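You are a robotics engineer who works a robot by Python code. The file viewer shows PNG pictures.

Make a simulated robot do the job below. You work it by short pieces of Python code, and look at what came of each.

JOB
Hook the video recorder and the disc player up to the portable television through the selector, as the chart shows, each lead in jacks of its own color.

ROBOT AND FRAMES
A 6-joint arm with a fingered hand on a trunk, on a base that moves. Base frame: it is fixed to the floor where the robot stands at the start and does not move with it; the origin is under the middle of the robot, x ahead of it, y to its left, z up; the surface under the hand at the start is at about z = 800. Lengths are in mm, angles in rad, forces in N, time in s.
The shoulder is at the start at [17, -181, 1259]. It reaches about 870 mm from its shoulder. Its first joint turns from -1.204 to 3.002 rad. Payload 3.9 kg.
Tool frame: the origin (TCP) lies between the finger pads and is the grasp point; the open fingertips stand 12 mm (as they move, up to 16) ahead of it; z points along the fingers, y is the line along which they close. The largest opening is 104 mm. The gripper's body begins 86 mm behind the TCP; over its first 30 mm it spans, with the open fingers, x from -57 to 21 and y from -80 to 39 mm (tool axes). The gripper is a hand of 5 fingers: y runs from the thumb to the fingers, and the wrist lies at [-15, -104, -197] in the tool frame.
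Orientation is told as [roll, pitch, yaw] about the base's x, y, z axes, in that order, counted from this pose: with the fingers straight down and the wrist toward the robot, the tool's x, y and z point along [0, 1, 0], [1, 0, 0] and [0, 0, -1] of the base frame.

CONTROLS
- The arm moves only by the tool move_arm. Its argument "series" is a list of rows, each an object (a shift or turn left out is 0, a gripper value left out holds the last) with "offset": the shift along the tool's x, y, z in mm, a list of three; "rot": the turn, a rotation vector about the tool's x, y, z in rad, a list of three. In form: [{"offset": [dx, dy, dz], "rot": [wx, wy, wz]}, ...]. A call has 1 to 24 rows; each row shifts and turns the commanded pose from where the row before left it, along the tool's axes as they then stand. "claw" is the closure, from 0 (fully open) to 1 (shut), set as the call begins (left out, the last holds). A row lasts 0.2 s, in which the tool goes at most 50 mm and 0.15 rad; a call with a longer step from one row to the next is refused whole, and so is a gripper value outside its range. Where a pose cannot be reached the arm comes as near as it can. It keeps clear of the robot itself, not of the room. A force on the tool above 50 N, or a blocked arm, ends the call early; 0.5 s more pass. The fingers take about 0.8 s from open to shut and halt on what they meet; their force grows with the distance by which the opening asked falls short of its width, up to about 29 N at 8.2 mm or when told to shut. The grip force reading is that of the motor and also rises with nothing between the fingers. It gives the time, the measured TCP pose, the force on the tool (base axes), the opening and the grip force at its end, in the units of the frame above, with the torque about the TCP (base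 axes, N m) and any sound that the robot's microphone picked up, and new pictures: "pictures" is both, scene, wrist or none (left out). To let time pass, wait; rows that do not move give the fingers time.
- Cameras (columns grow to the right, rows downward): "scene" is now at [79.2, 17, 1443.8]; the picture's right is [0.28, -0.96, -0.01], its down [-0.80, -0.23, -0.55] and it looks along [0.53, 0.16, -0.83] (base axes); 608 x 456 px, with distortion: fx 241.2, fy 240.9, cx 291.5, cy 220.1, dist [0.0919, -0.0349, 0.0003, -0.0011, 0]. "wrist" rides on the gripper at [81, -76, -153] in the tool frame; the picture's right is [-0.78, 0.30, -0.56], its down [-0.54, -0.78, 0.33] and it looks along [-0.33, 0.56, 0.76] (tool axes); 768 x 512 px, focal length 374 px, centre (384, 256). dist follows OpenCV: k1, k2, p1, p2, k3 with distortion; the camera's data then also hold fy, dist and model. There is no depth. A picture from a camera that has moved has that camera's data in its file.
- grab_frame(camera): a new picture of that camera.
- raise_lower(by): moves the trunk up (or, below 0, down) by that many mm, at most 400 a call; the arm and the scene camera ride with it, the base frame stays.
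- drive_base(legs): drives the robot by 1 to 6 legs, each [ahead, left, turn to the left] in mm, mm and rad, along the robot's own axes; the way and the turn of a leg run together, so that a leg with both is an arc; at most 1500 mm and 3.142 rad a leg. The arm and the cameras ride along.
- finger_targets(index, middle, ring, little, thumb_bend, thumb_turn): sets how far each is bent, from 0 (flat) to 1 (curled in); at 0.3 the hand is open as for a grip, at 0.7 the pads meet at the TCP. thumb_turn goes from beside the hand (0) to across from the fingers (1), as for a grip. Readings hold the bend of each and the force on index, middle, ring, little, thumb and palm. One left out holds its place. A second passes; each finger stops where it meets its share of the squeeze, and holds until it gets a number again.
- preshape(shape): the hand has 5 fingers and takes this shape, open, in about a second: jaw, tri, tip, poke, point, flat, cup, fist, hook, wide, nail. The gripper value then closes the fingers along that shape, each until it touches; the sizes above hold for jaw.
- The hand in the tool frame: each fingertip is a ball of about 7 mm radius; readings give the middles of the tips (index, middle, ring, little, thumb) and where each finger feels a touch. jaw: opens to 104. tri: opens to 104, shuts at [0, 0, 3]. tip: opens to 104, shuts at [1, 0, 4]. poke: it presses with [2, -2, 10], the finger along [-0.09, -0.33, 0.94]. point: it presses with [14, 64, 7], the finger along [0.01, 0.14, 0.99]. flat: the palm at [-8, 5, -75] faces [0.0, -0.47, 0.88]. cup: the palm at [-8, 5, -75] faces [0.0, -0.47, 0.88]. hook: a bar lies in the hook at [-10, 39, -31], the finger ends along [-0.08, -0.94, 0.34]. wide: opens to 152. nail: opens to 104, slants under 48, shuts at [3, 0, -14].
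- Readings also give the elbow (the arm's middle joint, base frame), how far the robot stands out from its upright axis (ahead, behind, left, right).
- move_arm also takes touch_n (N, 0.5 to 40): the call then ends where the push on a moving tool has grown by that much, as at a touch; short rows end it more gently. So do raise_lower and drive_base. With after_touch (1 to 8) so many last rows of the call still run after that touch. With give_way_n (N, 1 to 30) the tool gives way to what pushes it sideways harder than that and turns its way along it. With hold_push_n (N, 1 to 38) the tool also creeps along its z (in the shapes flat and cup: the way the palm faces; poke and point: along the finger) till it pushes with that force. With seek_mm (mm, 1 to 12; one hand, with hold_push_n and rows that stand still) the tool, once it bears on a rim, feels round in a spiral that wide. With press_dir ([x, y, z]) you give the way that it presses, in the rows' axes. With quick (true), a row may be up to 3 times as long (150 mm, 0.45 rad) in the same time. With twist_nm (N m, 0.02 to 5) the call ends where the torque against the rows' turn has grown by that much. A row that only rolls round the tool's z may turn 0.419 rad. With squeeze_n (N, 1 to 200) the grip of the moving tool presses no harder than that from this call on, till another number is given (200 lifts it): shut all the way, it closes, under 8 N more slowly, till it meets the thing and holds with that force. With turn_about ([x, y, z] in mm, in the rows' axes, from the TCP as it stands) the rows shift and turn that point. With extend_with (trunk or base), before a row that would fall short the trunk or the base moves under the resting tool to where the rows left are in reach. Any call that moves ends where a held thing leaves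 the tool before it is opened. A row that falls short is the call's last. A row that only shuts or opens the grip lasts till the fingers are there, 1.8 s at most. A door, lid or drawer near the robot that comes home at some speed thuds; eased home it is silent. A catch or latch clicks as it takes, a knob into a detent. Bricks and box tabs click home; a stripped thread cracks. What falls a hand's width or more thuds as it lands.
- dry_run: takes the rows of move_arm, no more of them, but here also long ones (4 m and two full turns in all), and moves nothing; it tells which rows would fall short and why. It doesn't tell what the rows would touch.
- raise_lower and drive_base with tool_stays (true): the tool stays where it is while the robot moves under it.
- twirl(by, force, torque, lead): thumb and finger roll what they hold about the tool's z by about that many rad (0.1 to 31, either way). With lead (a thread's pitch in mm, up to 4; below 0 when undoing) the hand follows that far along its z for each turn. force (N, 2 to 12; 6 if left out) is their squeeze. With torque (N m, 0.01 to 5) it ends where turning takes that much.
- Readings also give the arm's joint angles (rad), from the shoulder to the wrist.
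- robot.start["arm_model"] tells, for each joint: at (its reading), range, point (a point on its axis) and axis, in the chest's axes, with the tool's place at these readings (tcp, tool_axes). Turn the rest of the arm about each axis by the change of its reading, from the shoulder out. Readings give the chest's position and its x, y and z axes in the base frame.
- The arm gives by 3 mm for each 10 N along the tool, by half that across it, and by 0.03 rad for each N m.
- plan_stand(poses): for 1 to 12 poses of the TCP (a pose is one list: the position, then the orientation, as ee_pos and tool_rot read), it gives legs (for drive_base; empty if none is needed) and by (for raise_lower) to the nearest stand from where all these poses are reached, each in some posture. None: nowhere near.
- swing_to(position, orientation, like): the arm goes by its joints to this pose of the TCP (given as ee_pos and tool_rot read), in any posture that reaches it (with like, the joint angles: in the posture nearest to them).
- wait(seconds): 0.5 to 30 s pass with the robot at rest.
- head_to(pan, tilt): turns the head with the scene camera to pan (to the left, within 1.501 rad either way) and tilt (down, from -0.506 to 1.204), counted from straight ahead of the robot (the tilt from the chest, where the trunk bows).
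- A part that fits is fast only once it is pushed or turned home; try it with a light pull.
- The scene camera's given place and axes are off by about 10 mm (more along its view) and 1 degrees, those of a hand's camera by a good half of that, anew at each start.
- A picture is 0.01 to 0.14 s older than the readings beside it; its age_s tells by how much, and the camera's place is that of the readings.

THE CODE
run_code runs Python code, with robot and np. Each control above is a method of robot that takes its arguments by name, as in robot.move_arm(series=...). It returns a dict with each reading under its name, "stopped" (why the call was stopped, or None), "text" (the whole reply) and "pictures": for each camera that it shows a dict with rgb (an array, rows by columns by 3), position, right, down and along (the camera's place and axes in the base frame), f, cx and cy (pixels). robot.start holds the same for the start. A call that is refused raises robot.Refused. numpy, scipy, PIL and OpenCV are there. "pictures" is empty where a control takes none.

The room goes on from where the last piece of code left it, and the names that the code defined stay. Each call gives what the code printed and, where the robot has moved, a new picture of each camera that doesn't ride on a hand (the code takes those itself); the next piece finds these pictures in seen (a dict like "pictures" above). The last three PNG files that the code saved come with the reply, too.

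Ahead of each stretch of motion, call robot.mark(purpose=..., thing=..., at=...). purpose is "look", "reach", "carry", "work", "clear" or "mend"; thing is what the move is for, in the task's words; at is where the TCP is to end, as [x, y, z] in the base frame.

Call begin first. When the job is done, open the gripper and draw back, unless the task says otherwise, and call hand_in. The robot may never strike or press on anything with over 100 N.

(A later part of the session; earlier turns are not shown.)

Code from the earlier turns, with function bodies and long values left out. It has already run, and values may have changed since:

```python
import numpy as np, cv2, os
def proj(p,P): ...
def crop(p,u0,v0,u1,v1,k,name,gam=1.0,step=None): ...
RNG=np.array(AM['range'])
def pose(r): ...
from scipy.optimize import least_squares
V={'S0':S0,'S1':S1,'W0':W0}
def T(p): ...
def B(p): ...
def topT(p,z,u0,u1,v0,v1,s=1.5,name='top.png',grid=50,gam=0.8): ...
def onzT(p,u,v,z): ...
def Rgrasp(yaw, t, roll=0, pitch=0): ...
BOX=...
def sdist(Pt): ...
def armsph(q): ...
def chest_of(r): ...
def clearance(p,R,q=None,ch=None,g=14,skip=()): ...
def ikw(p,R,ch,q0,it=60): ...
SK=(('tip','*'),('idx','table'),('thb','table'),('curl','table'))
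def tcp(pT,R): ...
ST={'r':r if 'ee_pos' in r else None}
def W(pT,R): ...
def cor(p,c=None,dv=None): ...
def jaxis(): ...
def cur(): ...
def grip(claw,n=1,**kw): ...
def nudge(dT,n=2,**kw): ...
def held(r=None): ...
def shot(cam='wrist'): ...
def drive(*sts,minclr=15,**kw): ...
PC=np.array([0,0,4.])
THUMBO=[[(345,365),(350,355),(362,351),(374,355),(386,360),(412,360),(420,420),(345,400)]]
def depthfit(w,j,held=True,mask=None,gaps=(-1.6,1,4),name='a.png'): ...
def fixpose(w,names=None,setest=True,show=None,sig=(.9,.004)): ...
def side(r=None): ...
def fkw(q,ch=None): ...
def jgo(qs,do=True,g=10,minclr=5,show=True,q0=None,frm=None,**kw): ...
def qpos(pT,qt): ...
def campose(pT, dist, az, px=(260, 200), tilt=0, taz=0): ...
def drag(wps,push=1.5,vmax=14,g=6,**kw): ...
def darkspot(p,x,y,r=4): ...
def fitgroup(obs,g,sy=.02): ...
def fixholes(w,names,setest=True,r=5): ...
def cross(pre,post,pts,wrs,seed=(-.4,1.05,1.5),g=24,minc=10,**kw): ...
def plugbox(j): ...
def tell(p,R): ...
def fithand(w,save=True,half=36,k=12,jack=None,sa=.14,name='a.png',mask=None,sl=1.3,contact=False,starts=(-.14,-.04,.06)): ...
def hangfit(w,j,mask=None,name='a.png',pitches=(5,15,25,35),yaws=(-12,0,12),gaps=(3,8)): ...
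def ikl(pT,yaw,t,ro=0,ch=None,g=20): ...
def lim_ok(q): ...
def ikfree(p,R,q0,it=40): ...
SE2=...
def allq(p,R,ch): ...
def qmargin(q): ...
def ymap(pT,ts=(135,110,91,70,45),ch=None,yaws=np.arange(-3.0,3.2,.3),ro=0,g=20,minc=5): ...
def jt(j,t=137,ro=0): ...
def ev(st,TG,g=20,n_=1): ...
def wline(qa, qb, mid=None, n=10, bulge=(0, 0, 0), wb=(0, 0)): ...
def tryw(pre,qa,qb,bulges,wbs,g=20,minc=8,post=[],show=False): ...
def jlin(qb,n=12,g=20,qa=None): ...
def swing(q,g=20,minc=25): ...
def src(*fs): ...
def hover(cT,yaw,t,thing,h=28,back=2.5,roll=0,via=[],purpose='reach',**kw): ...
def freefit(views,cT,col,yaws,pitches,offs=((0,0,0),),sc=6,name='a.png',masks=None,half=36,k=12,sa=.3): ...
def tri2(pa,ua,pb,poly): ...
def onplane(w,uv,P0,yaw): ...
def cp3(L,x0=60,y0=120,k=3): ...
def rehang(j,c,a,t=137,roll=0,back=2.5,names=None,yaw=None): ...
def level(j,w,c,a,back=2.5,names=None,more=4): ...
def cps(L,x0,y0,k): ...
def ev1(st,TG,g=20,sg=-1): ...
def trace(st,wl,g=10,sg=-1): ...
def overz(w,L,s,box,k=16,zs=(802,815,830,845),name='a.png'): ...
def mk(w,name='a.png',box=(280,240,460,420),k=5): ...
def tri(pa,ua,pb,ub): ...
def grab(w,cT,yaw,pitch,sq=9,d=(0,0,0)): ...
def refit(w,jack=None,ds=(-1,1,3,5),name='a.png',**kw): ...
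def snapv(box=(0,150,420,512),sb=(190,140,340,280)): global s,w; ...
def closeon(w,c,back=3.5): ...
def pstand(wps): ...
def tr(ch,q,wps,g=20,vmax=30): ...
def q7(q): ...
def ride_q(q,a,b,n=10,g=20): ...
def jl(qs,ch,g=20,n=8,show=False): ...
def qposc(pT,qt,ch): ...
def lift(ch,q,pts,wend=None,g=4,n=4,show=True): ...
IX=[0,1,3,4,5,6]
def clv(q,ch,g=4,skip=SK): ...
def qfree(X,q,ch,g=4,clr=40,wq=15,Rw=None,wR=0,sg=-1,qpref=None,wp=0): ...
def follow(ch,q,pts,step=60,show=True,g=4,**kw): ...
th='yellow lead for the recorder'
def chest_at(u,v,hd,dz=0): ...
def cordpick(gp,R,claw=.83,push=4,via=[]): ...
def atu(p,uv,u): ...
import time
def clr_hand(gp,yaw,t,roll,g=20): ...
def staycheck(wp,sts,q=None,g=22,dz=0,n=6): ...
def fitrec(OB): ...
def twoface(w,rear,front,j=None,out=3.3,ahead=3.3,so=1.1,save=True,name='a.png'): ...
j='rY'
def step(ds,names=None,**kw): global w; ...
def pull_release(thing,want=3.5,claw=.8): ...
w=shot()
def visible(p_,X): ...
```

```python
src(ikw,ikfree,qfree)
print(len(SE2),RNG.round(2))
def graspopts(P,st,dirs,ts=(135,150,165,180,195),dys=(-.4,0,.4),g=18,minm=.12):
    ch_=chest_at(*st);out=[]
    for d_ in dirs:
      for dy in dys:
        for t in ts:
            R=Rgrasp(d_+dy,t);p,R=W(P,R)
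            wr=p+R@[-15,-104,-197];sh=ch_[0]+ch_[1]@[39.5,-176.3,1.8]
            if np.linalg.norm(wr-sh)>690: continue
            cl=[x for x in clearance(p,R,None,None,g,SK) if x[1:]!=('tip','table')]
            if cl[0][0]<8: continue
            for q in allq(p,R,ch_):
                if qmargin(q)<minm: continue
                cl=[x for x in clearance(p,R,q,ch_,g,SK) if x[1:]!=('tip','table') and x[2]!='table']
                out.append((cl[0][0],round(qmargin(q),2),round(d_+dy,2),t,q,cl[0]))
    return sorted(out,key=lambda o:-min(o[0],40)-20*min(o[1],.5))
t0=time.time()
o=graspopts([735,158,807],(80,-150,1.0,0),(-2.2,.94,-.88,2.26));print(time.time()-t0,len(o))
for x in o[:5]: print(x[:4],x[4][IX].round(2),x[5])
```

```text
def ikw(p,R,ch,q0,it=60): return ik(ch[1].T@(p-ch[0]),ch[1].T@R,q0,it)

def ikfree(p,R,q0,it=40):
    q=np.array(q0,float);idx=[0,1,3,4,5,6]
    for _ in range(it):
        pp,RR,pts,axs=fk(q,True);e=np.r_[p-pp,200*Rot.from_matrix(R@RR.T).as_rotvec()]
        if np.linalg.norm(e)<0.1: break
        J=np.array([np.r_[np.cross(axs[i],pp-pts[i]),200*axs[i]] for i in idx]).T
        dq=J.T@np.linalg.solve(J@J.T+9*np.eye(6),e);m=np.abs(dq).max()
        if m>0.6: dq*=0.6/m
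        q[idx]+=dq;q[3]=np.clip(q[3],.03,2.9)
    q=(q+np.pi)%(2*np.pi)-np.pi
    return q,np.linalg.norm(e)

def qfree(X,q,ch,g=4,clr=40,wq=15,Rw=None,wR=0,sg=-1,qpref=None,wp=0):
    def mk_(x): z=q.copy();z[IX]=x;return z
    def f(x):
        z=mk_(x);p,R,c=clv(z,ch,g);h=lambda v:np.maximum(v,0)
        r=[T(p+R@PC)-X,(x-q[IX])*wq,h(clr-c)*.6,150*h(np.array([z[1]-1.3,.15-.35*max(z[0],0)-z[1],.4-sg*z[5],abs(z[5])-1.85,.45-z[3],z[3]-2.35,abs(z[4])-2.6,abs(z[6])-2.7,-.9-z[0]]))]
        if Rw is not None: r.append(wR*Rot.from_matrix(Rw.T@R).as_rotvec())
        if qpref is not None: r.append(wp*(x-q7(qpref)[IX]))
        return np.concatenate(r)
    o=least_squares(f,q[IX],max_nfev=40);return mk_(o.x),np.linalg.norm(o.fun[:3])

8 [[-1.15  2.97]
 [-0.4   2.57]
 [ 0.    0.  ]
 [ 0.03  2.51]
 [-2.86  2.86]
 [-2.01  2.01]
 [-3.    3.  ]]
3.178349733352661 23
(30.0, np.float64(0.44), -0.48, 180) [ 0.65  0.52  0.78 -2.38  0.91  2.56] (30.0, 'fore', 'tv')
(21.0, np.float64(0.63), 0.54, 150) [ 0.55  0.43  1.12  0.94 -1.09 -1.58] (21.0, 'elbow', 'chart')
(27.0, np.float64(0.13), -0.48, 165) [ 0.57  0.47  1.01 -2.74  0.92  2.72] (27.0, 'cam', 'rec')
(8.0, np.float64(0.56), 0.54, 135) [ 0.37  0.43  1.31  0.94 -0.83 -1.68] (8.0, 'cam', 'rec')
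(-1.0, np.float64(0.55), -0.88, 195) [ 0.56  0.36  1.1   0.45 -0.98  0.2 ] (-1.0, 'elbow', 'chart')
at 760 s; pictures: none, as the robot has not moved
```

```python
t0=time.time();RES={}
for st in [(u_,v_,h_,dz) for u_ in (90,) for v_ in (-60,-160,-260) for h_ in (.6,.9,1.2) for dz in (0,-80)]:
    a_=graspopts([735,158,807],st,(.94,),ts=(135,150,165,180),dys=(-.4,-.2,0,.3));b_=graspopts([735,158,807],st,(-.88,),ts=(150,165,180,195),dys=(-.3,0,.4))
    f_=lambda o:[(x[0],float(x[1]),x[2],x[3],x[5][1:],'J6%+d'%np.sign(x[4][5])) for x in o[:2]]
    RES[st]=(a_,b_);print(st,'w2:',f_(a_),'| w3:',f_(b_))
print(time.time()-t0)
```

```text
(90, -60, 0.6, 0) w2: [(-23.0, 0.51, 0.54, 150, ('hub', 'shelf'), 'J6+1'), (-25.0, 0.3, 0.54, 135, ('elbow', 'chart'), 'J6-1')] | w3: [(7.0, 0.22, -0.88, 195, ('elbow', 'chart'), 'J6+1'), (-7.0, 0.33, -0.48, 180, ('elbow', 'chart'), 'J6+1')]
(90, -60, 0.6, -80) w2: [(-10.0, 0.56, 0.54, 165, ('elbow', 'chart'), 'J6+1'), (-18.0, 0.55, 0.54, 150, ('hub', 'shelf'), 'J6+1')] | w3: [(-1.0, 0.52, -0.48, 195, ('hub', 'shelf'), 'J6+1'), (2.0, 0.28, -0.48, 180, ('elbow', 'chart'), 'J6+1')]
(90, -60, 0.9, 0) w2: [(17.0, 0.63, 0.54, 150, ('elbow', 'chart'), 'J6-1'), (8.0, 0.58, 0.54, 135, ('cam', 'rec'), 'J6-1')] | w3: [(41.0, 0.26, -1.18, 195, ('fore', 'shelf'), 'J6+1'), (27.0, 0.45, -0.48, 180, ('elbow', 'chart'), 'J6+1')]
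(90, -60, 0.9, -80) w2: [(21.0, 0.75, 0.54, 150, ('elbow', 'rec'), 'J6-1'), (14.0, 0.48, 0.54, 165, ('elbow', 'rec'), 'J6-1')] | w3: [(33.0, 0.34, -1.18, 195, ('fore', 'tv'), 'J6+1'), (25.0, 0.2, -0.48, 165, ('elbow', 'rec'), 'J6+1')]
(90, -60, 1.2, 0) w2: [(32.0, 0.97, 0.54, 165, ('cam', 'shelf'), 'J6-1'), (24.0, 0.94, 0.54, 150, ('cam', 'rec'), 'J6-1')] | w3: [(47.0, 0.92, -0.88, 195, ('wrist', 'shelf'), 'J6-1'), (53.0, 0.89, -0.48, 180, ('elbow', 'chart'), 'J6-1')]
(90, -60, 1.2, -80) w2: [(12.0, 0.93, 0.54, 165, ('elbow', 'tv'), 'J6-1'), (10.0, 0.59, 0.54, 180, ('upper', 'chart'), 'J6-1')] | w3: [(42.0, 0.67, -0.88, 180, ('hub', 'rec'), 'J6-1'), (27.0, 0.68, -1.18, 180, ('elbow', 'rec'), 'J6-1')]
(90, -160, 0.6, 0) w2: [(-18.0, 0.23, 0.54, 135, ('elbow', 'chart'), 'J6-1'), (-29.0, 0.27, 0.54, 135, ('fore', 'sel'), 'J6+1')] | w3: [(-52.0, 0.16, -0.48, 165, ('elbow', 'chart'), 'J6-1'), (-55.0, 0.17, -1.18, 195, ('elbow', 'chart'), 'J6-1')]
(90, -160, 0.6, -80) w2: [(-4.0, 0.2, 0.54, 135, ('elbow', 'chart'), 'J6-1'), (-13.0, 0.28, 0.54, 150, ('elbow', 'chart'), 'J6-1')] | w3: [(22.0, 0.13, -0.48, 180, ('elbow', 'chart'), 'J6+1'), (-23.0, 0.28, -0.48, 195, ('elbow', 'chart'), 'J6-1')]
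(90, -160, 0.9, 0) w2: [(8.0, 0.51, 0.54, 150, ('elbow', 'chart'), 'J6-1'), (8.0, 0.44, 0.54, 135, ('cam', 'rec'), 'J6-1')] | w3: [(29.0, 0.37, -0.48, 180, ('elbow', 'chart'), 'J6+1'), (-15.0, 0.58, -0.48, 195, ('elbow', 'chart'), 'J6-1')]
(90, -160, 0.9, -80) w2: [(10.0, 0.56, 0.54, 150, ('elbow', 'rec'), 'J6-1'), (8.0, 0.5, 0.54, 135, ('cam', 'rec'), 'J6-1')] | w3: [(23.0, 0.31, -0.48, 180, ('fore', 'shelf'), 'J6+1'), (11.0, 0.6, -0.48, 195, ('elbow', 'chart'), 'J6-1')]
(90, -160, 1.2, 0) w2: [(28.0, 0.79, 0.54, 165, ('elbow', 'chart'), 'J6-1'), (24.0, 0.79, 0.54, 150, ('cam', 'rec'), 'J6-1')] | w3: [(45.0, 0.71, -0.88, 195, ('elbow', 'chart'), 'J6-1'), (45.0, 0.82, -0.48, 195, ('wrist', 'shelf'), 'J6-1')]
(90, -160, 1.2, -80) w2: [(32.0, 0.71, 0.54, 165, ('cam', 'shelf'), 'J6-1'), (24.0, 0.9, 0.54, 150, ('cam', 'rec'), 'J6-1')] | w3: [(44.0, 0.89, -0.48, 195, ('fore', 'tv'), 'J6-1'), (30.0, 0.87, -0.88, 195, ('fore', 'rec'), 'J6-1')]
(90, -260, 0.6, 0) w2: [] | w3: []
(90, -260, 0.6, -80) w2: [(6.0, 0.19, 0.54, 135, ('elbow', 'chart'), 'J6-1')] | w3: []
(90, -260, 0.9, 0) w2: [(8.0, 0.41, 0.54, 135, ('cam', 'rec'), 'J6-1'), (-28.0, 0.12, 0.54, 135, ('fore', 'sel'), 'J6+1')] | w3: []
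(90, -260, 0.9, -80) w2: [(24.0, 0.48, 0.54, 150, ('cam', 'rec'), 'J6-1'), (8.0, 0.39, 0.54, 135, ('cam', 'rec'), 'J6-1')] | w3: [(27.0, 0.16, -0.48, 180, ('fore', 'tv'), 'J6+1'), (5.0, 0.43, -0.88, 195, ('elbow', 'chart'), 'J6-1')]
(90, -260, 1.2, 0) w2: [(24.0, 0.7, 0.54, 150, ('cam', 'rec'), 'J6-1'), (8.0, 0.62, 0.54, 135, ('cam', 'rec'), 'J6-1')] | w3: [(24.0, 0.39, -0.48, 180, ('fore', 'tv'), 'J6+1'), (17.0, 0.64, -0.88, 195, ('elbow', 'chart'), 'J6-1')]
(90, -260, 1.2, -80) w2: [(32.0, 0.66, 0.54, 165, ('cam', 'shelf'), 'J6-1'), (24.0, 0.78, 0.54, 150, ('cam', 'rec'), 'J6-1')] | w3: [(38.0, 0.82, -0.48, 195, ('elbow', 'rec'), 'J6-1'), (20.0, 0.71, -0.88, 195, ('elbow', 'rec'), 'J6-1')]
45.2890088558197
at 760 s; pictures: none, as the robot has not moved
```

```python
t0=time.time()
f_=lambda o:[(x[0],float(x[1]),x[2],x[3],x[5][1:],'%+d'%np.sign(x[4][5])) for x in o[:1]]
for st in [(u_,v_,h_,0) for u_ in (20,60) for v_ in (-40,-120) for h_ in (1.15,1.4)]:
    print(st)
    for P_ in ([735,158,807],[705,200,807],[730,242,807],[762,192,807]):
        a_=graspopts(P_,st,(.94,),ts=(150,165,180),dys=(-.4,-.2,0));b_=graspopts(P_,st,(-.88,),ts=(165,180,195),dys=(0,.2,.4))
        print('    ',P_[:2],'w2:',f_(a_),'| w3:',f_(b_))
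print(time.time()-t0)
```

```text
(20, -40, 1.15, 0)
     [735, 158] w2: [(14.0, 0.99, 0.54, 150, ('elbow', 'chart'), '-1')] | w3: [(16.0, 0.3, -0.48, 165, ('elbow', 'chart'), '+1')]
     [705, 200] w2: [(-22.0, 0.92, 0.74, 150, ('elbow', 'chart'), '-1')] | w3: [(-10.0, 0.44, -0.48, 180, ('elbow', 'chart'), '+1')]
     [730, 242] w2: [(-48.0, 0.88, 0.54, 150, ('elbow', 'chart'), '-1')] | w3: [(-41.0, 0.65, -0.68, 165, ('elbow', 'chart'), '-1')]
     [762, 192] w2: [(-45.0, 0.85, 0.54, 150, ('elbow', 'chart'), '-1')] | w3: [(-32.0, 0.48, -0.48, 165, ('elbow', 'chart'), '+1')]
(20, -40, 1.4, 0)
     [735, 158] w2: [(-11.0, 0.12, 0.54, 150, ('elbow', 'chart'), '-1')] | w3: [(6.0, 0.67, -0.48, 180, ('elbow', 'chart'), '+1')]
     [705, 200] w2: [(-15.0, 0.52, 0.74, 150, ('elbow', 'chart'), '-1')] | w3: [(-1.0, 0.58, -0.88, 195, ('elbow', 'chart'), '-1')]
     [730, 242] w2: [(-32.0, 1.03, 0.54, 150, ('elbow', 'chart'), '-1')] | w3: [(-29.0, 1.02, -0.88, 195, ('elbow', 'chart'), '-1')]
     [762, 192] w2: [(-29.0, 0.73, 0.54, 150, ('elbow', 'chart'), '-1')] | w3: [(-15.0, 0.9, -0.88, 195, ('elbow', 'chart'), '-1')]
(20, -120, 1.15, 0)
     [735, 158] w2: [(4.0, 0.89, 0.54, 150, ('elbow', 'chart'), '-1')] | w3: [(13.0, 0.36, -0.48, 165, ('elbow', 'chart'), '+1')]
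     [705, 200] w2: [(-39.0, 0.81, 0.74, 150, ('elbow', 'chart'), '-1')] | w3: [(-15.0, 0.41, -0.68, 195, ('elbow', 'chart'), '+1')]
     [730, 242] w2: [(-57.0, 0.44, 0.54, 150, ('elbow', 'chart'), '-1')] | w3: [(-40.0, 0.55, -0.68, 180, ('elbow', 'chart'), '-1')]
     [762, 192] w2: [] | w3: [(-37.0, 0.4, -0.48, 165, ('elbow', 'chart'), '+1')]
(20, -120, 1.4, 0)
     [735, 158] w2: [(24.0, 1.0, 0.54, 150, ('cam', 'rec'), '-1')] | w3: [(30.0, 1.02, -0.88, 195, ('elbow', 'chart'), '-1')]
     [705, 200] w2: [(5.0, 1.06, 0.74, 150, ('elbow', 'chart'), '-1')] | w3: [(6.0, 0.95, -0.88, 195, ('elbow', 'chart'), '-1')]
     [730, 242] w2: [(-37.0, 0.93, 0.54, 150, ('elbow', 'chart'), '-1')] | w3: [(-42.0, 0.94, -0.88, 195, ('elbow', 'chart'), '-1')]
     [762, 192] w2: [(-21.0, 0.82, 0.54, 150, ('elbow', 'chart'), '-1')] | w3: [(-18.0, 0.92, -0.88, 195, ('elbow', 'chart'), '-1')]
(60, -40, 1.15, 0)
     [735, 158] w2: [(24.0, 0.98, 0.54, 150, ('cam', 'rec'), '-1')] | w3: [(36.0, 0.93, -0.68, 195, ('elbow', 'chart'), '-1')]
     [705, 200] w2: [(20.0, 0.91, 0.74, 150, ('elbow', 'chart'), '-1')] | w3: [(19.0, 0.24, -0.48, 180, ('elbow', 'chart'), '+1')]
     [730, 242] w2: [(-25.0, 0.83, 0.54, 150, ('elbow', 'chart'), '-1')] | w3: [(-35.0, 0.16, -0.48, 165, ('elbow', 'chart'), '+1')]
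     [762, 192] w2: [(4.0, 0.93, 0.54, 150, ('elbow', 'chart'), '-1')] | w3: [(-1.0, 0.25, -0.48, 165, ('elbow', 'chart'), '+1')]
(60, -40, 1.4, 0)
     [735, 158] w2: [(1.0, 0.76, 0.54, 165, ('hub', 'shelf'), '+1')] | w3: [(27.0, 0.18, -0.68, 165, ('cam', 'rec'), '+1')]
     [705, 200] w2: [(-0.0, 0.84, 0.54, 165, ('elbow', 'chart'), '+1')] | w3: [(25.0, 0.17, -0.68, 195, ('elbow', 'chart'), '+1')]
     [730, 242] w2: [(-3.0, 0.81, 0.54, 150, ('elbow', 'chart'), '-1')] | w3: [(2.0, 0.84, -0.88, 195, ('elbow', 'chart'), '-1')]
     [762, 192] w2: [(-6.0, 0.45, 0.54, 150, ('elbow', 'chart'), '-1')] | w3: [(13.0, 0.73, -0.48, 165, ('elbow', 'chart'), '-1')]
(60, -120, 1.15, 0)
     [735, 158] w2: [(24.0, 0.84, 0.54, 150, ('cam', 'rec'), '-1')] | w3: [(24.0, 0.81, -0.68, 195, ('elbow', 'chart'), '-1')]
     [705, 200] w2: [(6.0, 0.8, 0.74, 150, ('elbow', 'chart'), '-1')] | w3: [(17.0, 0.17, -0.68, 195, ('hub', 'shelf'), '+1')]
     [730, 242] w2: [(-40.0, 0.49, 0.54, 150, ('elbow', 'chart'), '+1')] | w3: [(-45.0, 0.53, -0.68, 165, ('elbow', 'chart'), '-1')]
     [762, 192] w2: [(-11.0, 0.84, 0.54, 150, ('elbow', 'chart'), '-1')] | w3: [(-8.0, 0.32, -0.48, 165, ('elbow', 'chart'), '+1')]
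(60, -120, 1.4, 0)
     [735, 158] w2: [(32.0, 1.09, 0.54, 165, ('cam', 'shelf'), '-1')] | w3: [(41.0, 0.97, -0.88, 180, ('elbow', 'chart'), '-1')]
     [705, 200] w2: [(27.0, 1.05, 0.74, 150, ('cam', 'rec'), '-1')] | w3: [(41.0, 1.0, -0.68, 195, ('elbow', 'chart'), '-1')]
     [730, 242] w2: [(8.0, 0.97, 0.54, 150, ('elbow', 'chart'), '-1')] | w3: [(-6.0, 0.88, -0.88, 195, ('elbow', 'chart'), '-1')]
     [762, 192] w2: [(34.0, 1.06, 0.54, 150, ('elbow', 'chart'), '-1')] | w3: [(30.0, 0.97, -0.88, 195, ('elbow', 'chart'), '-1')]
57.21098470687866
at 760 s; pictures: none, as the robot has not moved
```

```python
stW=(50,-120,1.42);chW=chest_at(*stW,0)
o=graspopts([735,158,807],(*stW,0),(.94,),ts=(150,160,170),dys=(-.4,-.2,0))
for x in o[:6]: print(x[:4],x[4][IX].round(2),x[5])
qg=o[0][4]
qh,e=ikw(*W([725,150,870],Rgrasp(.55,155)),chW,qg,it=150);print(qh[IX].round(2),e,clearance(*fkw(qh,chW),qh,chW,22,SK)[:3])
OUTQ=follow(chW,qh,[[690,80,950],[640,-30,1010],[600,-150,1060]],step=60,g=22,clr=50)
```

```text
(33.0, np.float64(1.01), 0.54, 160) [-0.13  1.18  1.2   1.86 -0.76 -1.5 ] (33.0, 'cam', 'shelf')
(24.0, np.float64(0.8), 0.54, 150) [-0.36  1.27  1.35  1.98 -0.43 -1.58] (24.0, 'cam', 'rec')
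(-3.0, np.float64(0.9), 0.54, 170) [ 0.18  1.06  0.95  1.69 -1.1  -1.49] (-3.0, 'elbow', 'chart')
(-5.0, np.float64(0.71), 0.54, 160) [-0.02  1.04  0.74 -1.11  0.92  1.14] (-5.0, 'hub', 'shelf')
(-23.0, np.float64(0.9), 0.54, 150) [-0.25  1.07  0.95 -0.87  0.63  0.97] (-23.0, 'hub', 'shelf')
(-31.0, np.float64(0.38), 0.54, 170) [ 0.32  0.99  0.41 -1.39  1.2   1.16] (-31.0, 'elbow', 'chart')
[-0.75  1.76  1.27  2.86 -0.45 -2.15] 23.140020843223102 [(48.0, 'cam', 'shelf'), (50.0, 'elbow', 'tv'), (52.0, 'elbow', 'chart')]
    [723. 117. 907.] [-0.04  1.37  1.3   1.78 -1.38 -1.98] e3 z [ 0.3  0.2 -0.9] (27.0, 'elbow', 'chart')
    [695.  85. 944.] [ 0.07  1.37  1.34  1.74 -1.73 -1.91] e1 z [ 0.2 -0.  -1. ] (21.0, 'elbow', 'chart')
    [673.  42. 971.] [ 0.06  1.4   1.34  1.8  -1.87 -1.45] e3 z [ 0.1 -0.4 -0.9] (25.0, 'elbow', 'chart')
    [652.  -4. 996.] [-0.02  1.45  1.35  1.82 -1.92 -0.72] e8 z [-0.1 -0.8 -0.6] (33.0, 'elbow', 'chart')
    [ 633.  -51. 1019.] [-0.18  1.51  1.34  1.89 -2.   -0.31] e15 z [-0.3 -0.9 -0.3] (35.0, 'elbow', 'tv')
    [ 616. -101. 1039.] [-0.39  1.58  1.32  2.   -2.07 -0.2 ] e23 z [-0.4 -0.9 -0. ] (33.0, 'elbow', 'tv')
    [ 600. -150. 1060.] [-0.64  1.62  1.35  2.1  -2.15 -0.29] e31 z [-0.4 -0.9  0.2] (30.0, 'elbow', 'tv')
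at 760 s; pictures: none, as the robot has not moved
```

```python
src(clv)
def evalpath(ch_,qs_,g=10):
    cm=min(clearance(*fkw(q,ch_),q,ch_,g,SK)[0] for q in qs_);Q=np.array(qs_)
    return cm,'J2max %.2f'%Q[:,1].max(),'J6min %.2f'%np.abs(Q[:,5]).min(),'jump %.2f'%np.abs(np.diff(Q,axis=0)).max()
t0=time.time();SOL={}
for st in [(u_,v_,h_,dz) for u_ in (70,) for v_ in (-40,-110) for h_ in (1.0,1.15,1.3) for dz in (0,60)]:
    ch_=chest_at(*st);o=[x for x in graspopts([735,158,807],st,(.94,),ts=(150,160),dys=(-.4,-.2)) if x[4][5]<0]
    if not o: print(st,'none');continue
    qs_=follow(ch_,o[0][4],[[725,130,950],[690,60,1250],[640,-60,1400]],step=70,g=4,clr=40,show=False);SOL[st]=(o[0],qs_)
    print(st,o[0][0],o[0][2:4],o[0][4][IX].round(2),evalpath(ch_,[o[0][4]]+qs_[:]) if 0 else evalpath(ch_,qs_),T(fkw(qs_[-1],ch_)[0]).round(0))
print(time.time()-t0)
```

```text
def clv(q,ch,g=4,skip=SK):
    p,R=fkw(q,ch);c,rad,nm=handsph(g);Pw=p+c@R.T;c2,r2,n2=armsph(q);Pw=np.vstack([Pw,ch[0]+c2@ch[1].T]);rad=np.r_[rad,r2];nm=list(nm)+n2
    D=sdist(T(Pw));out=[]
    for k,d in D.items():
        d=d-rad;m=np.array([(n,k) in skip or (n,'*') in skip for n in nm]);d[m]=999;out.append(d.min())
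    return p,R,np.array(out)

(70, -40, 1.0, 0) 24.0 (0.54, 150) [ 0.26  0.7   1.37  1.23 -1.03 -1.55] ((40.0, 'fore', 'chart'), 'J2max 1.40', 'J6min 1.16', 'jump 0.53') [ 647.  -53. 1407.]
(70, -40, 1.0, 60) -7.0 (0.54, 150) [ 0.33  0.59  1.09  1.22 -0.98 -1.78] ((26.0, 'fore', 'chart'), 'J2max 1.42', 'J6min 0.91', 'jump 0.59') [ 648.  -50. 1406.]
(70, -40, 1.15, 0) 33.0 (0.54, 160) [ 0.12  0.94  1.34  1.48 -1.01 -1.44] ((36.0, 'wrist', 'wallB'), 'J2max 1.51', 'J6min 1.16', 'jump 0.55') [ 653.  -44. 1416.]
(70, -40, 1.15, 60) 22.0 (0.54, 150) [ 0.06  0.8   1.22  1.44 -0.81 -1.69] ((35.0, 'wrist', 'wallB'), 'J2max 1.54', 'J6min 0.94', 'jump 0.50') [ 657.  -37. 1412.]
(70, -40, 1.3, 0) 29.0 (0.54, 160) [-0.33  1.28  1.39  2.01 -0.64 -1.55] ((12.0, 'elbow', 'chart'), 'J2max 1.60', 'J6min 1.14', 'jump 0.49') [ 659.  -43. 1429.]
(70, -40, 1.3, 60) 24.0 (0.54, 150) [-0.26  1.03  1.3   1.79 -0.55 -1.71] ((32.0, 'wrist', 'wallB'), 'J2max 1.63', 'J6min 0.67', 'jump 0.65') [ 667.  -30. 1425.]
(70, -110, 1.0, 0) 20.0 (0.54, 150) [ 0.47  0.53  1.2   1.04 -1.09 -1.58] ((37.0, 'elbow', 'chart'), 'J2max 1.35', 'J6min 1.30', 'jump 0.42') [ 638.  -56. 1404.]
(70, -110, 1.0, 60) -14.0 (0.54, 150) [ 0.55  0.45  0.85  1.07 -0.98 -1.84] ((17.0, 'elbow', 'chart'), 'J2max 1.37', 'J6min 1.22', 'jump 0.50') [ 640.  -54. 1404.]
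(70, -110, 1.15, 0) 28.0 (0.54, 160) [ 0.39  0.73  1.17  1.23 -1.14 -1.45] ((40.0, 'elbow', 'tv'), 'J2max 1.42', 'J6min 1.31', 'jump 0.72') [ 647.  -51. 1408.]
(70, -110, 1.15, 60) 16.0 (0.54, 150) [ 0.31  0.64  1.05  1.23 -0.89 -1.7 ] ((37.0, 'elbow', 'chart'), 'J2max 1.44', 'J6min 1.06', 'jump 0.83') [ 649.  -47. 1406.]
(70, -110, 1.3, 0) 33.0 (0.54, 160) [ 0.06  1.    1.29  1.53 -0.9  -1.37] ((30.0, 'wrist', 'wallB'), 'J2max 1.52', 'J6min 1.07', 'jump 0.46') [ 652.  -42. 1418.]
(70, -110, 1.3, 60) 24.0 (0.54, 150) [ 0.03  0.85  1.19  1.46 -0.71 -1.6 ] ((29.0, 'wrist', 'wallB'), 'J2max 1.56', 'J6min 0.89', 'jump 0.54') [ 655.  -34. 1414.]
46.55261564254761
at 760 s; pictures: none, as the robot has not moved
```

```python
stW=(70,-80,1.08);chW=chest_at(*stW,0)
for P_,d_,ts in [([735,158,807],.94,(145,155,165)),([705,200,807],.94,(145,155,165)),([735,158,807],-.88,(165,180,195)),([705,200,807],-.88,(165,180,195))]:
    o=graspopts(P_,(*stW,0),(d_,),ts=ts,dys=(-.4,-.2,0,.2,.4))
    for x in o[:3]: print(P_[:2],x[:4],x[4][IX].round(2),x[5])
qh,e=ikw(*W([715,135,875],Rgrasp(.55,155)),chW,q7([.3,.8,1.3,1.3,-1.05,-1.5]),it=150);print(qh[IX].round(2),e,clearance(*fkw(qh,chW),qh,chW,22,SK)[:3])
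INQ=follow(chW,qh,[[680,60,950],[630,-40,1000],[570,-150,1020]],step=55,g=22,clr=45,qpref=[-.3,1.1,1.8,1.4,-1.2,-1.2],wp=3)
```

```text
[735, 158] (28.0, np.float64(0.83), 0.54, 155) [ 0.32  0.71  1.28  1.22 -1.08 -1.49] (28.0, 'cam', 'sel')
[735, 158] (17.0, np.float64(0.8), 0.54, 145) [ 0.18  0.74  1.41  1.21 -0.87 -1.52] (17.0, 'cam', 'rec')
[735, 158] (-6.0, np.float64(0.73), 0.54, 165) [ 0.5   0.67  1.07  1.19 -1.28 -1.49] (-6.0, 'elbow', 'chart')
[705, 200] (20.0, np.float64(0.76), 0.74, 145) [ 0.3   0.65  1.34  1.25 -1.04 -1.73] (20.0, 'elbow', 'chart')
[705, 200] (8.0, np.float64(0.8), 0.94, 145) [ 0.41  0.66  1.18  1.37 -1.21 -2.  ] (8.0, 'elbow', 'chart')
[705, 200] (2.0, np.float64(0.82), 0.54, 155) [ 0.4   0.67  0.9  -1.8   1.02  1.29] (2.0, 'hub', 'shelf')
[735, 158] (44.0, np.float64(0.3), -1.28, 195) [ 0.24  0.79  1.24 -2.56  0.88 -2.43] (44.0, 'fore', 'tv')
[735, 158] (35.0, np.float64(0.16), -1.08, 180) [ 0.33  0.73  1.24 -2.71  1.02 -2.7 ] (35.0, 'elbow', 'chart')
[735, 158] (24.0, np.float64(0.78), -0.68, 195) [ 0.32  0.67  1.28  0.89 -0.98  0.03] (24.0, 'elbow', 'chart')
[705, 200] (36.0, np.float64(0.31), -1.08, 195) [ 0.3   0.7   1.2  -2.48  0.87 -2.69] (36.0, 'elbow', 'chart')
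[705, 200] (27.0, np.float64(0.15), -1.28, 195) [ 0.3   0.68  1.29 -2.71  0.97 -2.37] (27.0, 'elbow', 'chart')
[705, 200] (18.0, np.float64(0.15), -0.68, 195) [ 0.39  0.7   0.95 -2.06  0.88  2.85] (18.0, 'hub', 'shelf')
[ 0.14  0.93  1.6   1.34 -1.04 -1.25] 0.0044640838412661485 [(33.0, 'wrist', 'tv'), (65.0, 'fore', 'chart'), (69.0, 'idx', 'rec')]
    [699. 100. 910.] [ 0.11  1.05  1.74  1.33 -1.23 -1.22] e0 z [ 0.4  0.1 -0.9] (44.0, 'wrist', 'tv')
    [683.  66. 944.] [ 0.1   1.2   1.8   1.49 -1.37 -1.18] e0 z [ 0.3 -0.  -0.9] (44.0, 'fore', 'chart')
    [662.  25. 968.] [ 0.1   1.3   1.84  1.6  -1.54 -1.14] e0 z [ 0.3 -0.2 -0.9] (45.0, 'fore', 'chart')
    [641. -17. 989.] [ 0.14  1.3   1.87  1.65 -1.8  -1.09] e0 z [ 0.2 -0.3 -0.9] (45.0, 'fore', 'chart')
    [ 619.  -61. 1004.] [ 0.12  1.35  1.76  1.82 -1.89 -0.68] e4 z [-0.1 -0.6 -0.8] (45.0, 'fore', 'tv')
    [ 594. -105. 1012.] [ 0.    1.42  1.78  1.86 -1.94 -0.34] e10 z [-0.3 -0.8 -0.6] (42.0, 'fore', 'tv')
    [ 570. -150. 1020.] [-0.13  1.48  1.81  1.95 -2.01 -0.33] e16 z [-0.3 -0.9 -0.4] (35.0, 'wrist', 'tv')
at 760 s; pictures: none, as the robot has not moved
```

```python
def jpen(z,sg=-1):
    return np.maximum(np.array([z[1]-1.3,.15-.35*max(z[0],0)-z[1],.45-sg*z[5],abs(z[5])-1.8,.45-z[3],z[3]-2.35,abs(z[4])-2.6,abs(z[6])-2.7,-.9-z[0]]),0)
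def optpath(ch_,qa,X,wX,qb=None,Q0=None,g=10,clr=40,ws=40,wv=8,sg=-1,down=0,nfev=30,show=True):
    # joint path from qa through pinch targets X (weights wX, per axis); ends at qb if given
    X=np.array(X,float);N=len(X);wX=np.broadcast_to(np.array(wX,float),X.shape) if np.ndim(wX)!=1 or len(wX)==3 and N!=3 else np.repeat(np.array(wX,float)[:,None],3,1)
    qa=np.array(qa,float)
    if Q0 is None: Q0=[qa+((qb-qa)*(i+1)/(N+1) if qb is not None else 0) for i in range(N)]
    x=np.array([q[IX] for q in Q0]).ravel()
    def loc(i,xi):
        z=np.zeros(7);z[IX]=xi;p,R,c=clv(z,ch_,g);return np.r_[(T(p+R@PC)-X[i])*wX[i],np.maximum(clr-c,0)*1.0,200*jpen(z,sg),down*max(R[2,2]+.55,0)]
    rowsA=[qa[IX]];M=N+1+(qb is not None)
    D2=np.diff(np.eye(M),2,axis=0)*ws;D1=np.diff(np.eye(M),1,axis=0)*wv;Dm=np.vstack([D2,D1]);K=np.kron(Dm[:,1:N+1],np.eye(6))
    def sm(x): return (Dm@np.vstack([qa[IX],x.reshape(N,6)]+([qb[IX]] if qb is not None else []))).ravel()
    def f(x): return np.concatenate([loc(i,x[6*i:6*i+6]) for i in range(N)]+[sm(x)])
    def jac(x):
        bl=[]
        for i in range(N):
            xi=x[6*i:6*i+6];f0=loc(i,xi);bl.append(np.stack([(loc(i,xi+1e-4*np.eye(6)[k_])-f0)/1e-4 for k_ in range(6)],1))
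        from scipy.linalg import block_diag
        return np.vstack([block_diag(*bl),K])
    o=least_squares(f,x,jac=jac,max_nfev=nfev);Q=[q7(list(r_)) for r_ in o.x.reshape(N,6)]
    if show:
        for q in Q:
            p,R=fkw(q,ch_);print('   ',T(p+R@PC).round(0),q[IX].round(2),'z',T(R[:,2]).round(1),clearance(p,R,q,ch_,g,SK)[0])
    return Q
qh,e=ikw(*W([728,150,850],Rgrasp(.55,153)),chW,q7([.3,.8,1.3,1.3,-1.05,-1.5]),it=150);print(qh[IX].round(2),e,clearance(*fkw(qh,chW),qh,chW,22,SK)[:3])
X=[[725,150,z_] for z_ in (920,1000,1080,1160,1240,1320)]+[[680,80,1380]]
t0=time.time()
UPQ=optpath(chW,qh,X,[[.1,.1,.5]]*7,Q0=follow(chW,qh,[[725,150,1320],[680,80,1380]],step=82,show=False,clr=30)[:7],g=22,clr=45,down=60);print(time.time()-t0)
```

```text
[ 0.22  0.82  1.48  1.27 -1.05 -1.36] 0.0001149784483929406 [(44.0, 'wrist', 'tv'), (51.0, 'cam', 'sel'), (51.0, 'elbow', 'chart')]
    [731. 155. 920.] [ 0.29  0.92  1.56  1.34 -1.18 -1.32] z [ 0.4  0.3 -0.9] (51.0, 'elbow', 'chart')
    [ 733.  158. 1000.] [ 0.39  1.02  1.63  1.41 -1.3  -1.28] z [ 0.4  0.3 -0.9] (47.0, 'elbow', 'chart')
    [ 733.  158. 1080.] [ 0.5   1.09  1.69  1.46 -1.39 -1.25] z [ 0.4  0.3 -0.8] (45.0, 'elbow', 'chart')
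    [ 730.  156. 1160.] [ 0.64  1.15  1.74  1.5  -1.45 -1.22] z [ 0.5  0.4 -0.8] (54.0, 'elbow', 'tv')
    [ 723.  148. 1240.] [ 0.78  1.2   1.79  1.53 -1.5  -1.19] z [ 0.6  0.4 -0.7] (75.0, 'elbow', 'tv')
    [ 709.  128. 1319.] [ 0.94  1.25  1.84  1.56 -1.55 -1.17] z [ 0.6  0.5 -0.6] (77.0, 'elbow', 'tv')
    [ 690.   95. 1380.] [ 1.08  1.3   1.89  1.6  -1.62 -1.14] z [ 0.7  0.5 -0.5] (86.0, 'elbow', 'tv')
4.28292441368103
at 760 s; pictures: none, as the robot has not moved
```

```python
ch=chest_of(ST['r']);qn=np.array(ST['r']['joint angles']);qT=UPQ[4].copy()
print(tell(*fkw(qT)))
q1,e=ikw(*W([296,58,872],Rgrasp(-.03,137)),ch,qn);print(q1[IX].round(2),e)
RQ=optpath(ch,q1,[[290,20,930],[310,-40,1010],[340,-90,1090],[375,-125,1170]],[[.05,.05,.05]]*4,qb=qT,g=22,clr=45)
ps=jgo([q1]+RQ+[qT],do=False,g=22)
ride_q_=None
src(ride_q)
```

```text
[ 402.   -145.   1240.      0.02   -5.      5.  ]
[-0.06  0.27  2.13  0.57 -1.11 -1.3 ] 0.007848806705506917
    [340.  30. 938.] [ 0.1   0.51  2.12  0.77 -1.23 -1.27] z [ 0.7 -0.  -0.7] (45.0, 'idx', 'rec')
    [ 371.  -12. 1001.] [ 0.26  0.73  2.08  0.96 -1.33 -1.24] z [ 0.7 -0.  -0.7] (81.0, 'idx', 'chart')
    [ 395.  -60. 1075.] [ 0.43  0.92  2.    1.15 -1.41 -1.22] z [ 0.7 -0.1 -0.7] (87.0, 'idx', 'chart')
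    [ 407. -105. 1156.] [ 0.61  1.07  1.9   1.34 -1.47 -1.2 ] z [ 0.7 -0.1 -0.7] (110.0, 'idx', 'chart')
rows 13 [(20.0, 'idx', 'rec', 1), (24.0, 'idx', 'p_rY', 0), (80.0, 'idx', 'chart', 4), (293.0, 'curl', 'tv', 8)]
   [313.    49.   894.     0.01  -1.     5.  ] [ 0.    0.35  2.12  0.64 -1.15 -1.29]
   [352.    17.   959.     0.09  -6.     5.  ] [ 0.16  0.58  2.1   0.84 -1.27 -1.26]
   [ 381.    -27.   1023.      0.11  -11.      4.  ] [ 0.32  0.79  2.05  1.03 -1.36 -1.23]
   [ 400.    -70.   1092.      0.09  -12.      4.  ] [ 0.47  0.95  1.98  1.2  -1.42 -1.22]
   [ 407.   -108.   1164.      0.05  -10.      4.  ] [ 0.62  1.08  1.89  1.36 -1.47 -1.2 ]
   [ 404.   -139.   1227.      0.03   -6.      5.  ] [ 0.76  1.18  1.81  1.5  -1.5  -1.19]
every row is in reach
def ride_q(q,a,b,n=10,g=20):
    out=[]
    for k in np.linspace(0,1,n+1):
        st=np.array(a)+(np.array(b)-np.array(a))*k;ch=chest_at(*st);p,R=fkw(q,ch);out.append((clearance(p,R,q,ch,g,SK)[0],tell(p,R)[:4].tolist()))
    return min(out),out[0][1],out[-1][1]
at 760 s; pictures: scene
```

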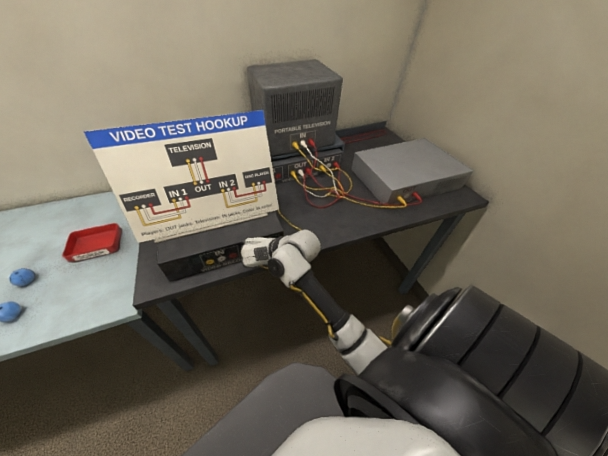

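```python
q1,e=ikw(*W([292,58,876],Rgrasp(-.03,137)),ch,qn)
RQ=optpath(ch,q1,[[300,25,945],[335,-30,1020],[365,-80,1095],[390,-118,1170]],[[.4,.05,.1]]*4,qb=qT,g=22,clr=45,show=False)
print(ride_q(qT,(-233,119,.347,0),(*stW,0)))
th='white lead for the recorder'
robot.mark(purpose='reach',thing=th,at=tcp([735,158,807],Rgrasp(.55,153)).tolist())
r=jgo([q1]+RQ+[qT],g=22,show=False,minclr=20)
s=shot('scene');crop(s,200,130,440,300,4.5,'a.png',.8)
```

```text
(((62.0, 'idx', 'chart'), [538.0, -62.0, 1240.0, 0.24]), [405.0, -148.0, 1240.0, 0.02], [723.0, 148.0, 1240.0, 0.75])
rows 13 [(23.0, 'idx', 'p_rY', 0), (31.0, 'curl', 'rec', 0), (105.0, 'curl', 'chart', 0), (310.0, 'curl', 'tv', 9)]
t 764.0 | pinch [ 400.  -144.7 1241.4] F [ 1.  -0.2 -0.3] gap 21.2 grip 0.0 ff [0.0, 0.0, 0.0, 0.0, 0.0, 0.1] q [ 0.78  1.22  1.83  1.54 -1.49 -1.16]
   >> stops so far: 1
at 764 s; pictures: scene, a.png
```

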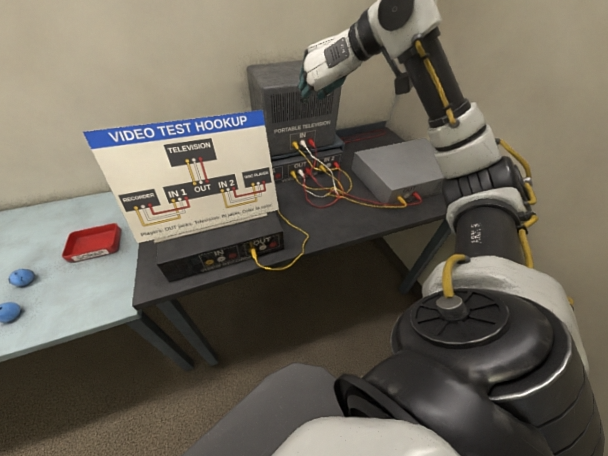

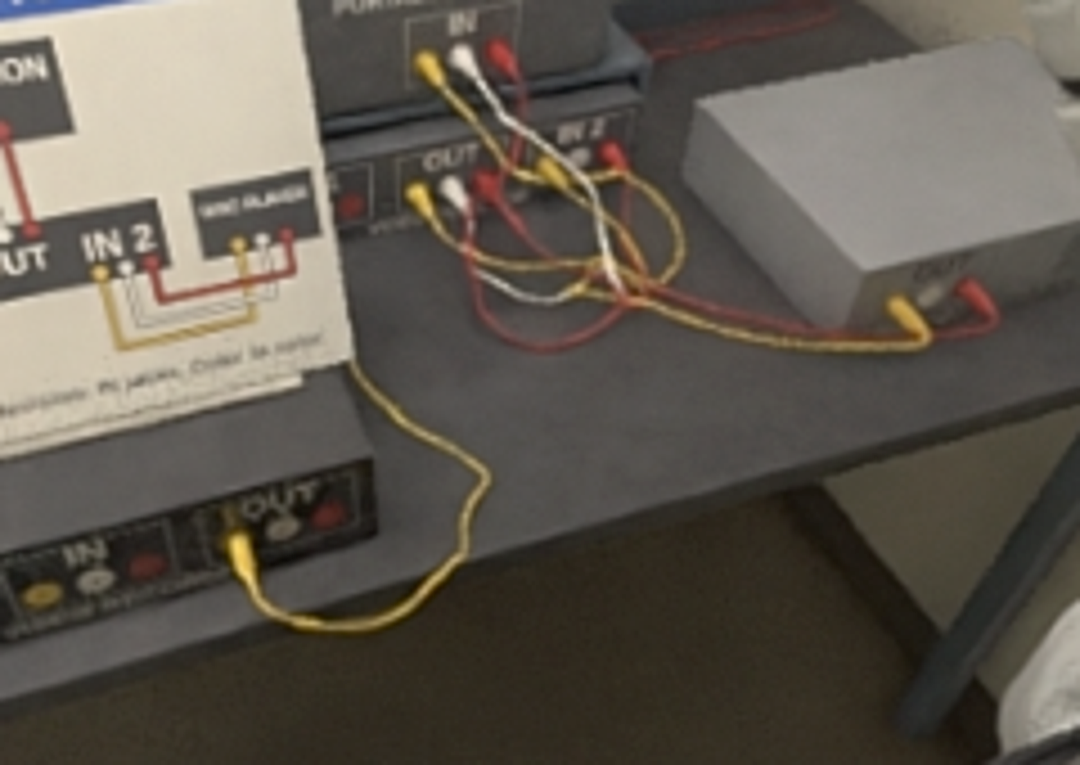

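```python
r=drive(stW);ST['est']=pose(r)
w=shot();crop(w,0,0,768,512,1.5,'a.png',.9)
```

```text
ride (54.0, 'tip', 'chart')
t 770.8 | pinch [ 712.2  126.1 1240.1] F [-0.6 -0.3 -0.2] gap 21.2 grip 0.1 ff [0.1, 0.0, 0.0, 0.0, 0.0, 0.1] q [ 0.78  1.22  1.82  1.54 -1.49 -1.16]
   >> stops so far: 2
   >> stopped in leg 1: the robot was blocked (the scanner: something stands in the base's way); the commanded pose is now the measured one
   base [ 59. -70.] 1.048
at 771 s; pictures: scene, a.png
```

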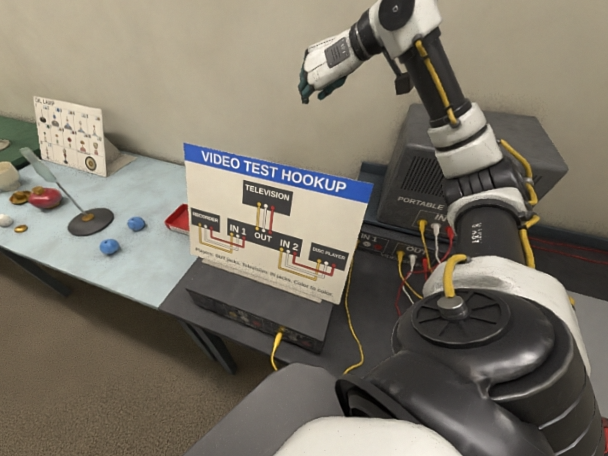

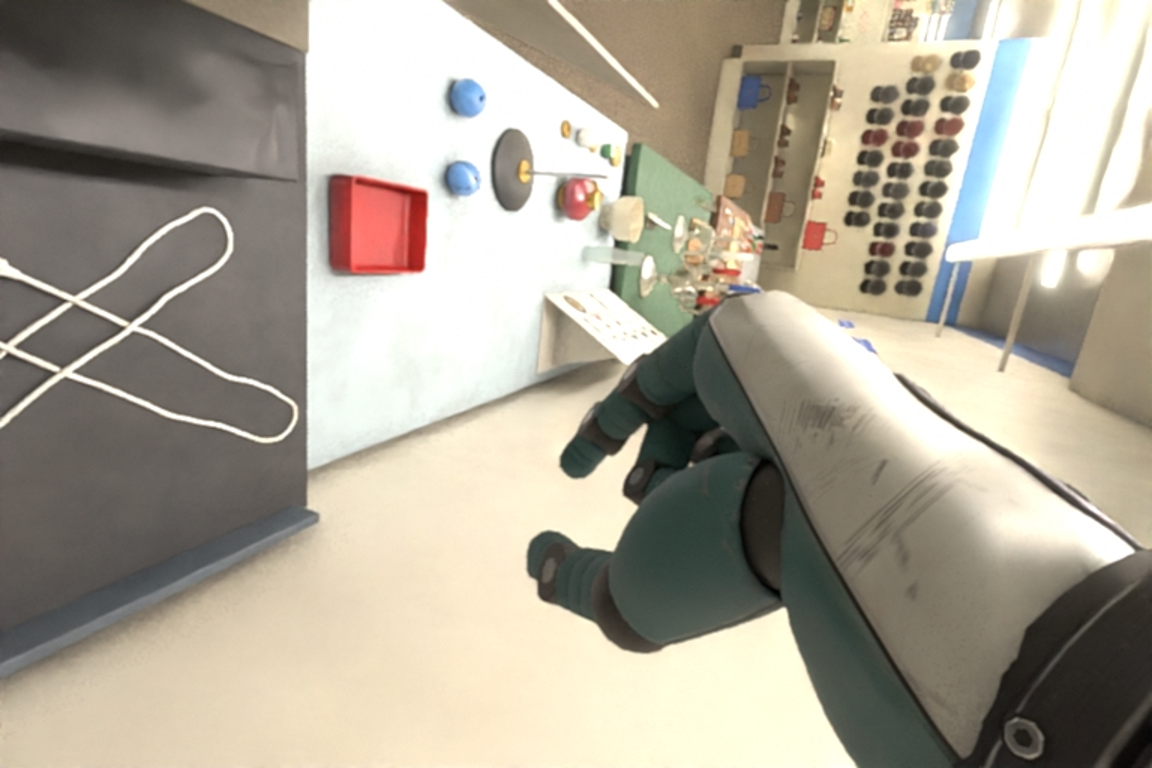

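```python
crop(w,0,160,130,300,8,'a.png',1.6,step=20)
wT=w
chW=chest_of(ST['r']);stW=(59,-70,1.048)
for P_,d_,ts in [([735,158,807],.94,(145,152,160)),([705,200,807],.94,(140,147,155)),([735,158,807],-.88,(165,180,195,205)),([705,200,807],-.88,(165,180,195,205))]:
    o=graspopts(P_,(*stW,0),(d_,),ts=ts,dys=(-.4,-.2,0,.2,.4))
    for x in o[:4]: print(P_[:2],x[:4],x[4][IX].round(2),x[5])
```

```text
[735, 158] (23.0, np.float64(0.81), 0.54, 152) [ 0.34  0.69  1.26  1.21 -1.06 -1.56] (23.0, 'elbow', 'chart')
[735, 158] (17.0, np.float64(0.79), 0.54, 145) [ 0.24  0.71  1.35  1.22 -0.91 -1.59] (17.0, 'cam', 'rec')
[735, 158] (-1.0, np.float64(0.79), 0.54, 160) [ 0.48  0.67  1.11  1.19 -1.22 -1.55] (-1.0, 'elbow', 'chart')
[735, 158] (-5.0, np.float64(0.6), 0.54, 160) [ 0.55  0.71  0.63 -1.77  1.16  1.14] (-5.0, 'hub', 'shelf')
[705, 200] (16.0, np.float64(0.74), 0.74, 140) [ 0.29  0.64  1.33  1.28 -0.98 -1.83] (16.0, 'cam', 'rec')
[705, 200] (7.0, np.float64(0.8), 0.94, 140) [ 0.41  0.65  1.15  1.42 -1.16 -2.11] (7.0, 'elbow', 'chart')
[705, 200] (0.0, np.float64(0.8), 0.54, 155) [ 0.46  0.65  0.83 -1.82  1.04  1.24] (0.0, 'elbow', 'chart')
[705, 200] (-0.0, np.float64(0.76), 0.74, 147) [ 0.38  0.62  1.26  1.23 -1.11 -1.77] (-0.0, 'elbow', 'chart')
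[735, 158] (48.0, np.float64(0.32), -1.28, 195) [ 0.29  0.76  1.19 -2.55  0.87 -2.51] (48.0, 'fore', 'tv')
[735, 158] (25.0, np.float64(0.46), -0.48, 180) [ 0.41  0.74  0.92 -2.11  0.9   2.54] (25.0, 'elbow', 'chart')
[735, 158] (23.0, np.float64(0.79), -0.88, 205) [ 0.31  0.68  1.24  0.97 -0.89  0.19] (23.0, 'wrist', 'shelf')
[735, 158] (30.0, np.float64(0.13), -1.08, 195) [ 0.3   0.77  1.08 -2.3   0.8  -2.88] (30.0, 'fore', 'tv')
[705, 200] (40.0, np.float64(0.39), -1.28, 205) [ 0.27  0.7   1.2  -2.47  0.76 -2.47] (40.0, 'elbow', 'chart')
[705, 200] (24.0, np.float64(0.24), -1.08, 195) [ 0.34  0.68  1.15 -2.47  0.87 -2.77] (24.0, 'elbow', 'chart')
[705, 200] (16.0, np.float64(0.17), -1.28, 195) [ 0.33  0.66  1.25 -2.69  0.95 -2.44] (16.0, 'elbow', 'chart')
[705, 200] (8.0, np.float64(0.22), -0.68, 195) [ 0.44  0.68  0.89 -2.05  0.89  2.78] (8.0, 'elbow', 'chart')
at 771 s; pictures: a.png
```

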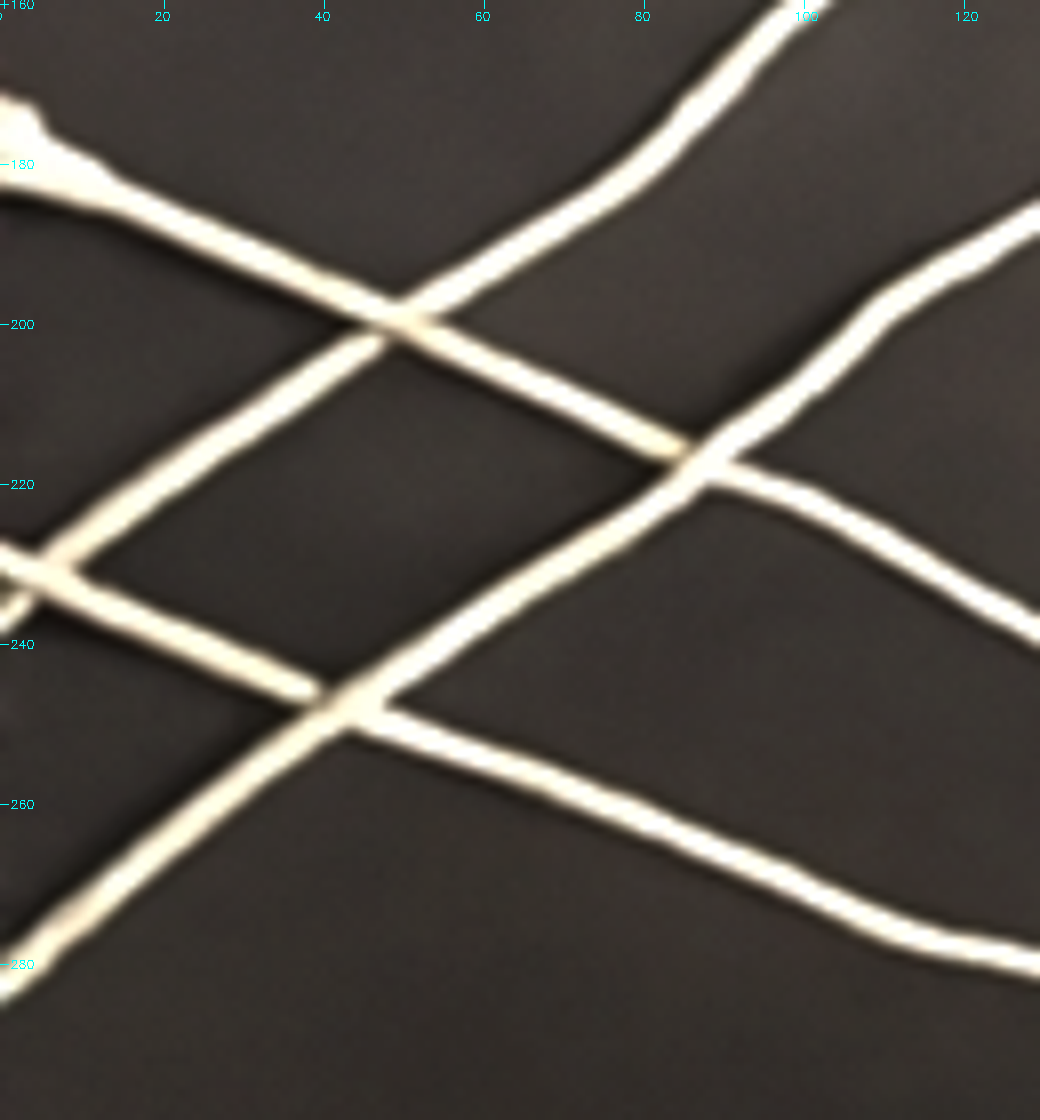

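```python
print([onzT(wT,x,y,805).round(0) for x,y in [(49,199),(13,184),(6,231),(87,217),(43,248)]])
for P_ in ([728,149,807],[698,189,807],[741,167,807]):
    o=[x for x in graspopts(P_,(*stW,0),(.97,),ts=(136,141,146,152,158),dys=(-.55,-.4,-.25,-.1)) if x[4][5]<0]
    for x in o[:4]: print(P_[:2],x[:4],x[4][IX].round(2),x[5])
```

```text
[array([706., 199., 805.]), array([690., 170., 805.]), array([738., 160., 805.]), array([729., 236., 805.]), array([761., 190., 805.])]
[728, 149] (23.0, np.float64(0.81), 0.42, 158) [ 0.33  0.69  1.3   1.15 -1.09 -1.35] (23.0, 'cam', 'rec')
[728, 149] (21.0, np.float64(0.83), 0.57, 152) [ 0.3   0.72  1.3   1.26 -1.06 -1.57] (21.0, 'cam', 'sel')
[728, 149] (18.0, np.float64(0.82), 0.57, 158) [ 0.4   0.7   1.2   1.24 -1.19 -1.55] (18.0, 'elbow', 'chart')
[728, 149] (16.0, np.float64(0.81), 0.57, 146) [ 0.21  0.74  1.38  1.27 -0.93 -1.6 ] (16.0, 'cam', 'rec')
[698, 189] (19.0, np.float64(0.79), 0.87, 141) [ 0.31  0.68  1.28  1.4  -1.09 -1.98] (19.0, 'cam', 'sel')
[698, 189] (16.0, np.float64(0.79), 0.87, 136) [ 0.25  0.7   1.32  1.46 -0.99 -2.05] (16.0, 'wrist', 'shelf')
[698, 189] (12.0, np.float64(0.76), 0.72, 146) [ 0.3   0.65  1.35  1.25 -1.06 -1.72] (12.0, 'cam', 'rec')
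[698, 189] (10.0, np.float64(0.79), 0.87, 146) [ 0.38  0.66  1.23  1.34 -1.19 -1.92] (10.0, 'elbow', 'chart')
[741, 167] (25.0, np.float64(0.8), 0.57, 146) [ 0.32  0.69  1.27  1.24 -0.97 -1.65] (25.0, 'cam', 'sel')
[741, 167] (20.0, np.float64(0.79), 0.57, 141) [ 0.25  0.7   1.33  1.25 -0.87 -1.69] (20.0, 'wrist', 'shelf')
[741, 167] (13.0, np.float64(0.78), 0.42, 152) [ 0.34  0.66  1.28  1.09 -1.   -1.41] (13.0, 'elbow', 'chart')
[741, 167] (10.0, np.float64(0.82), 0.57, 152) [ 0.41  0.67  1.18  1.21 -1.1  -1.63] (10.0, 'elbow', 'chart')
at 771 s; pictures: none, as the robot has not moved
```

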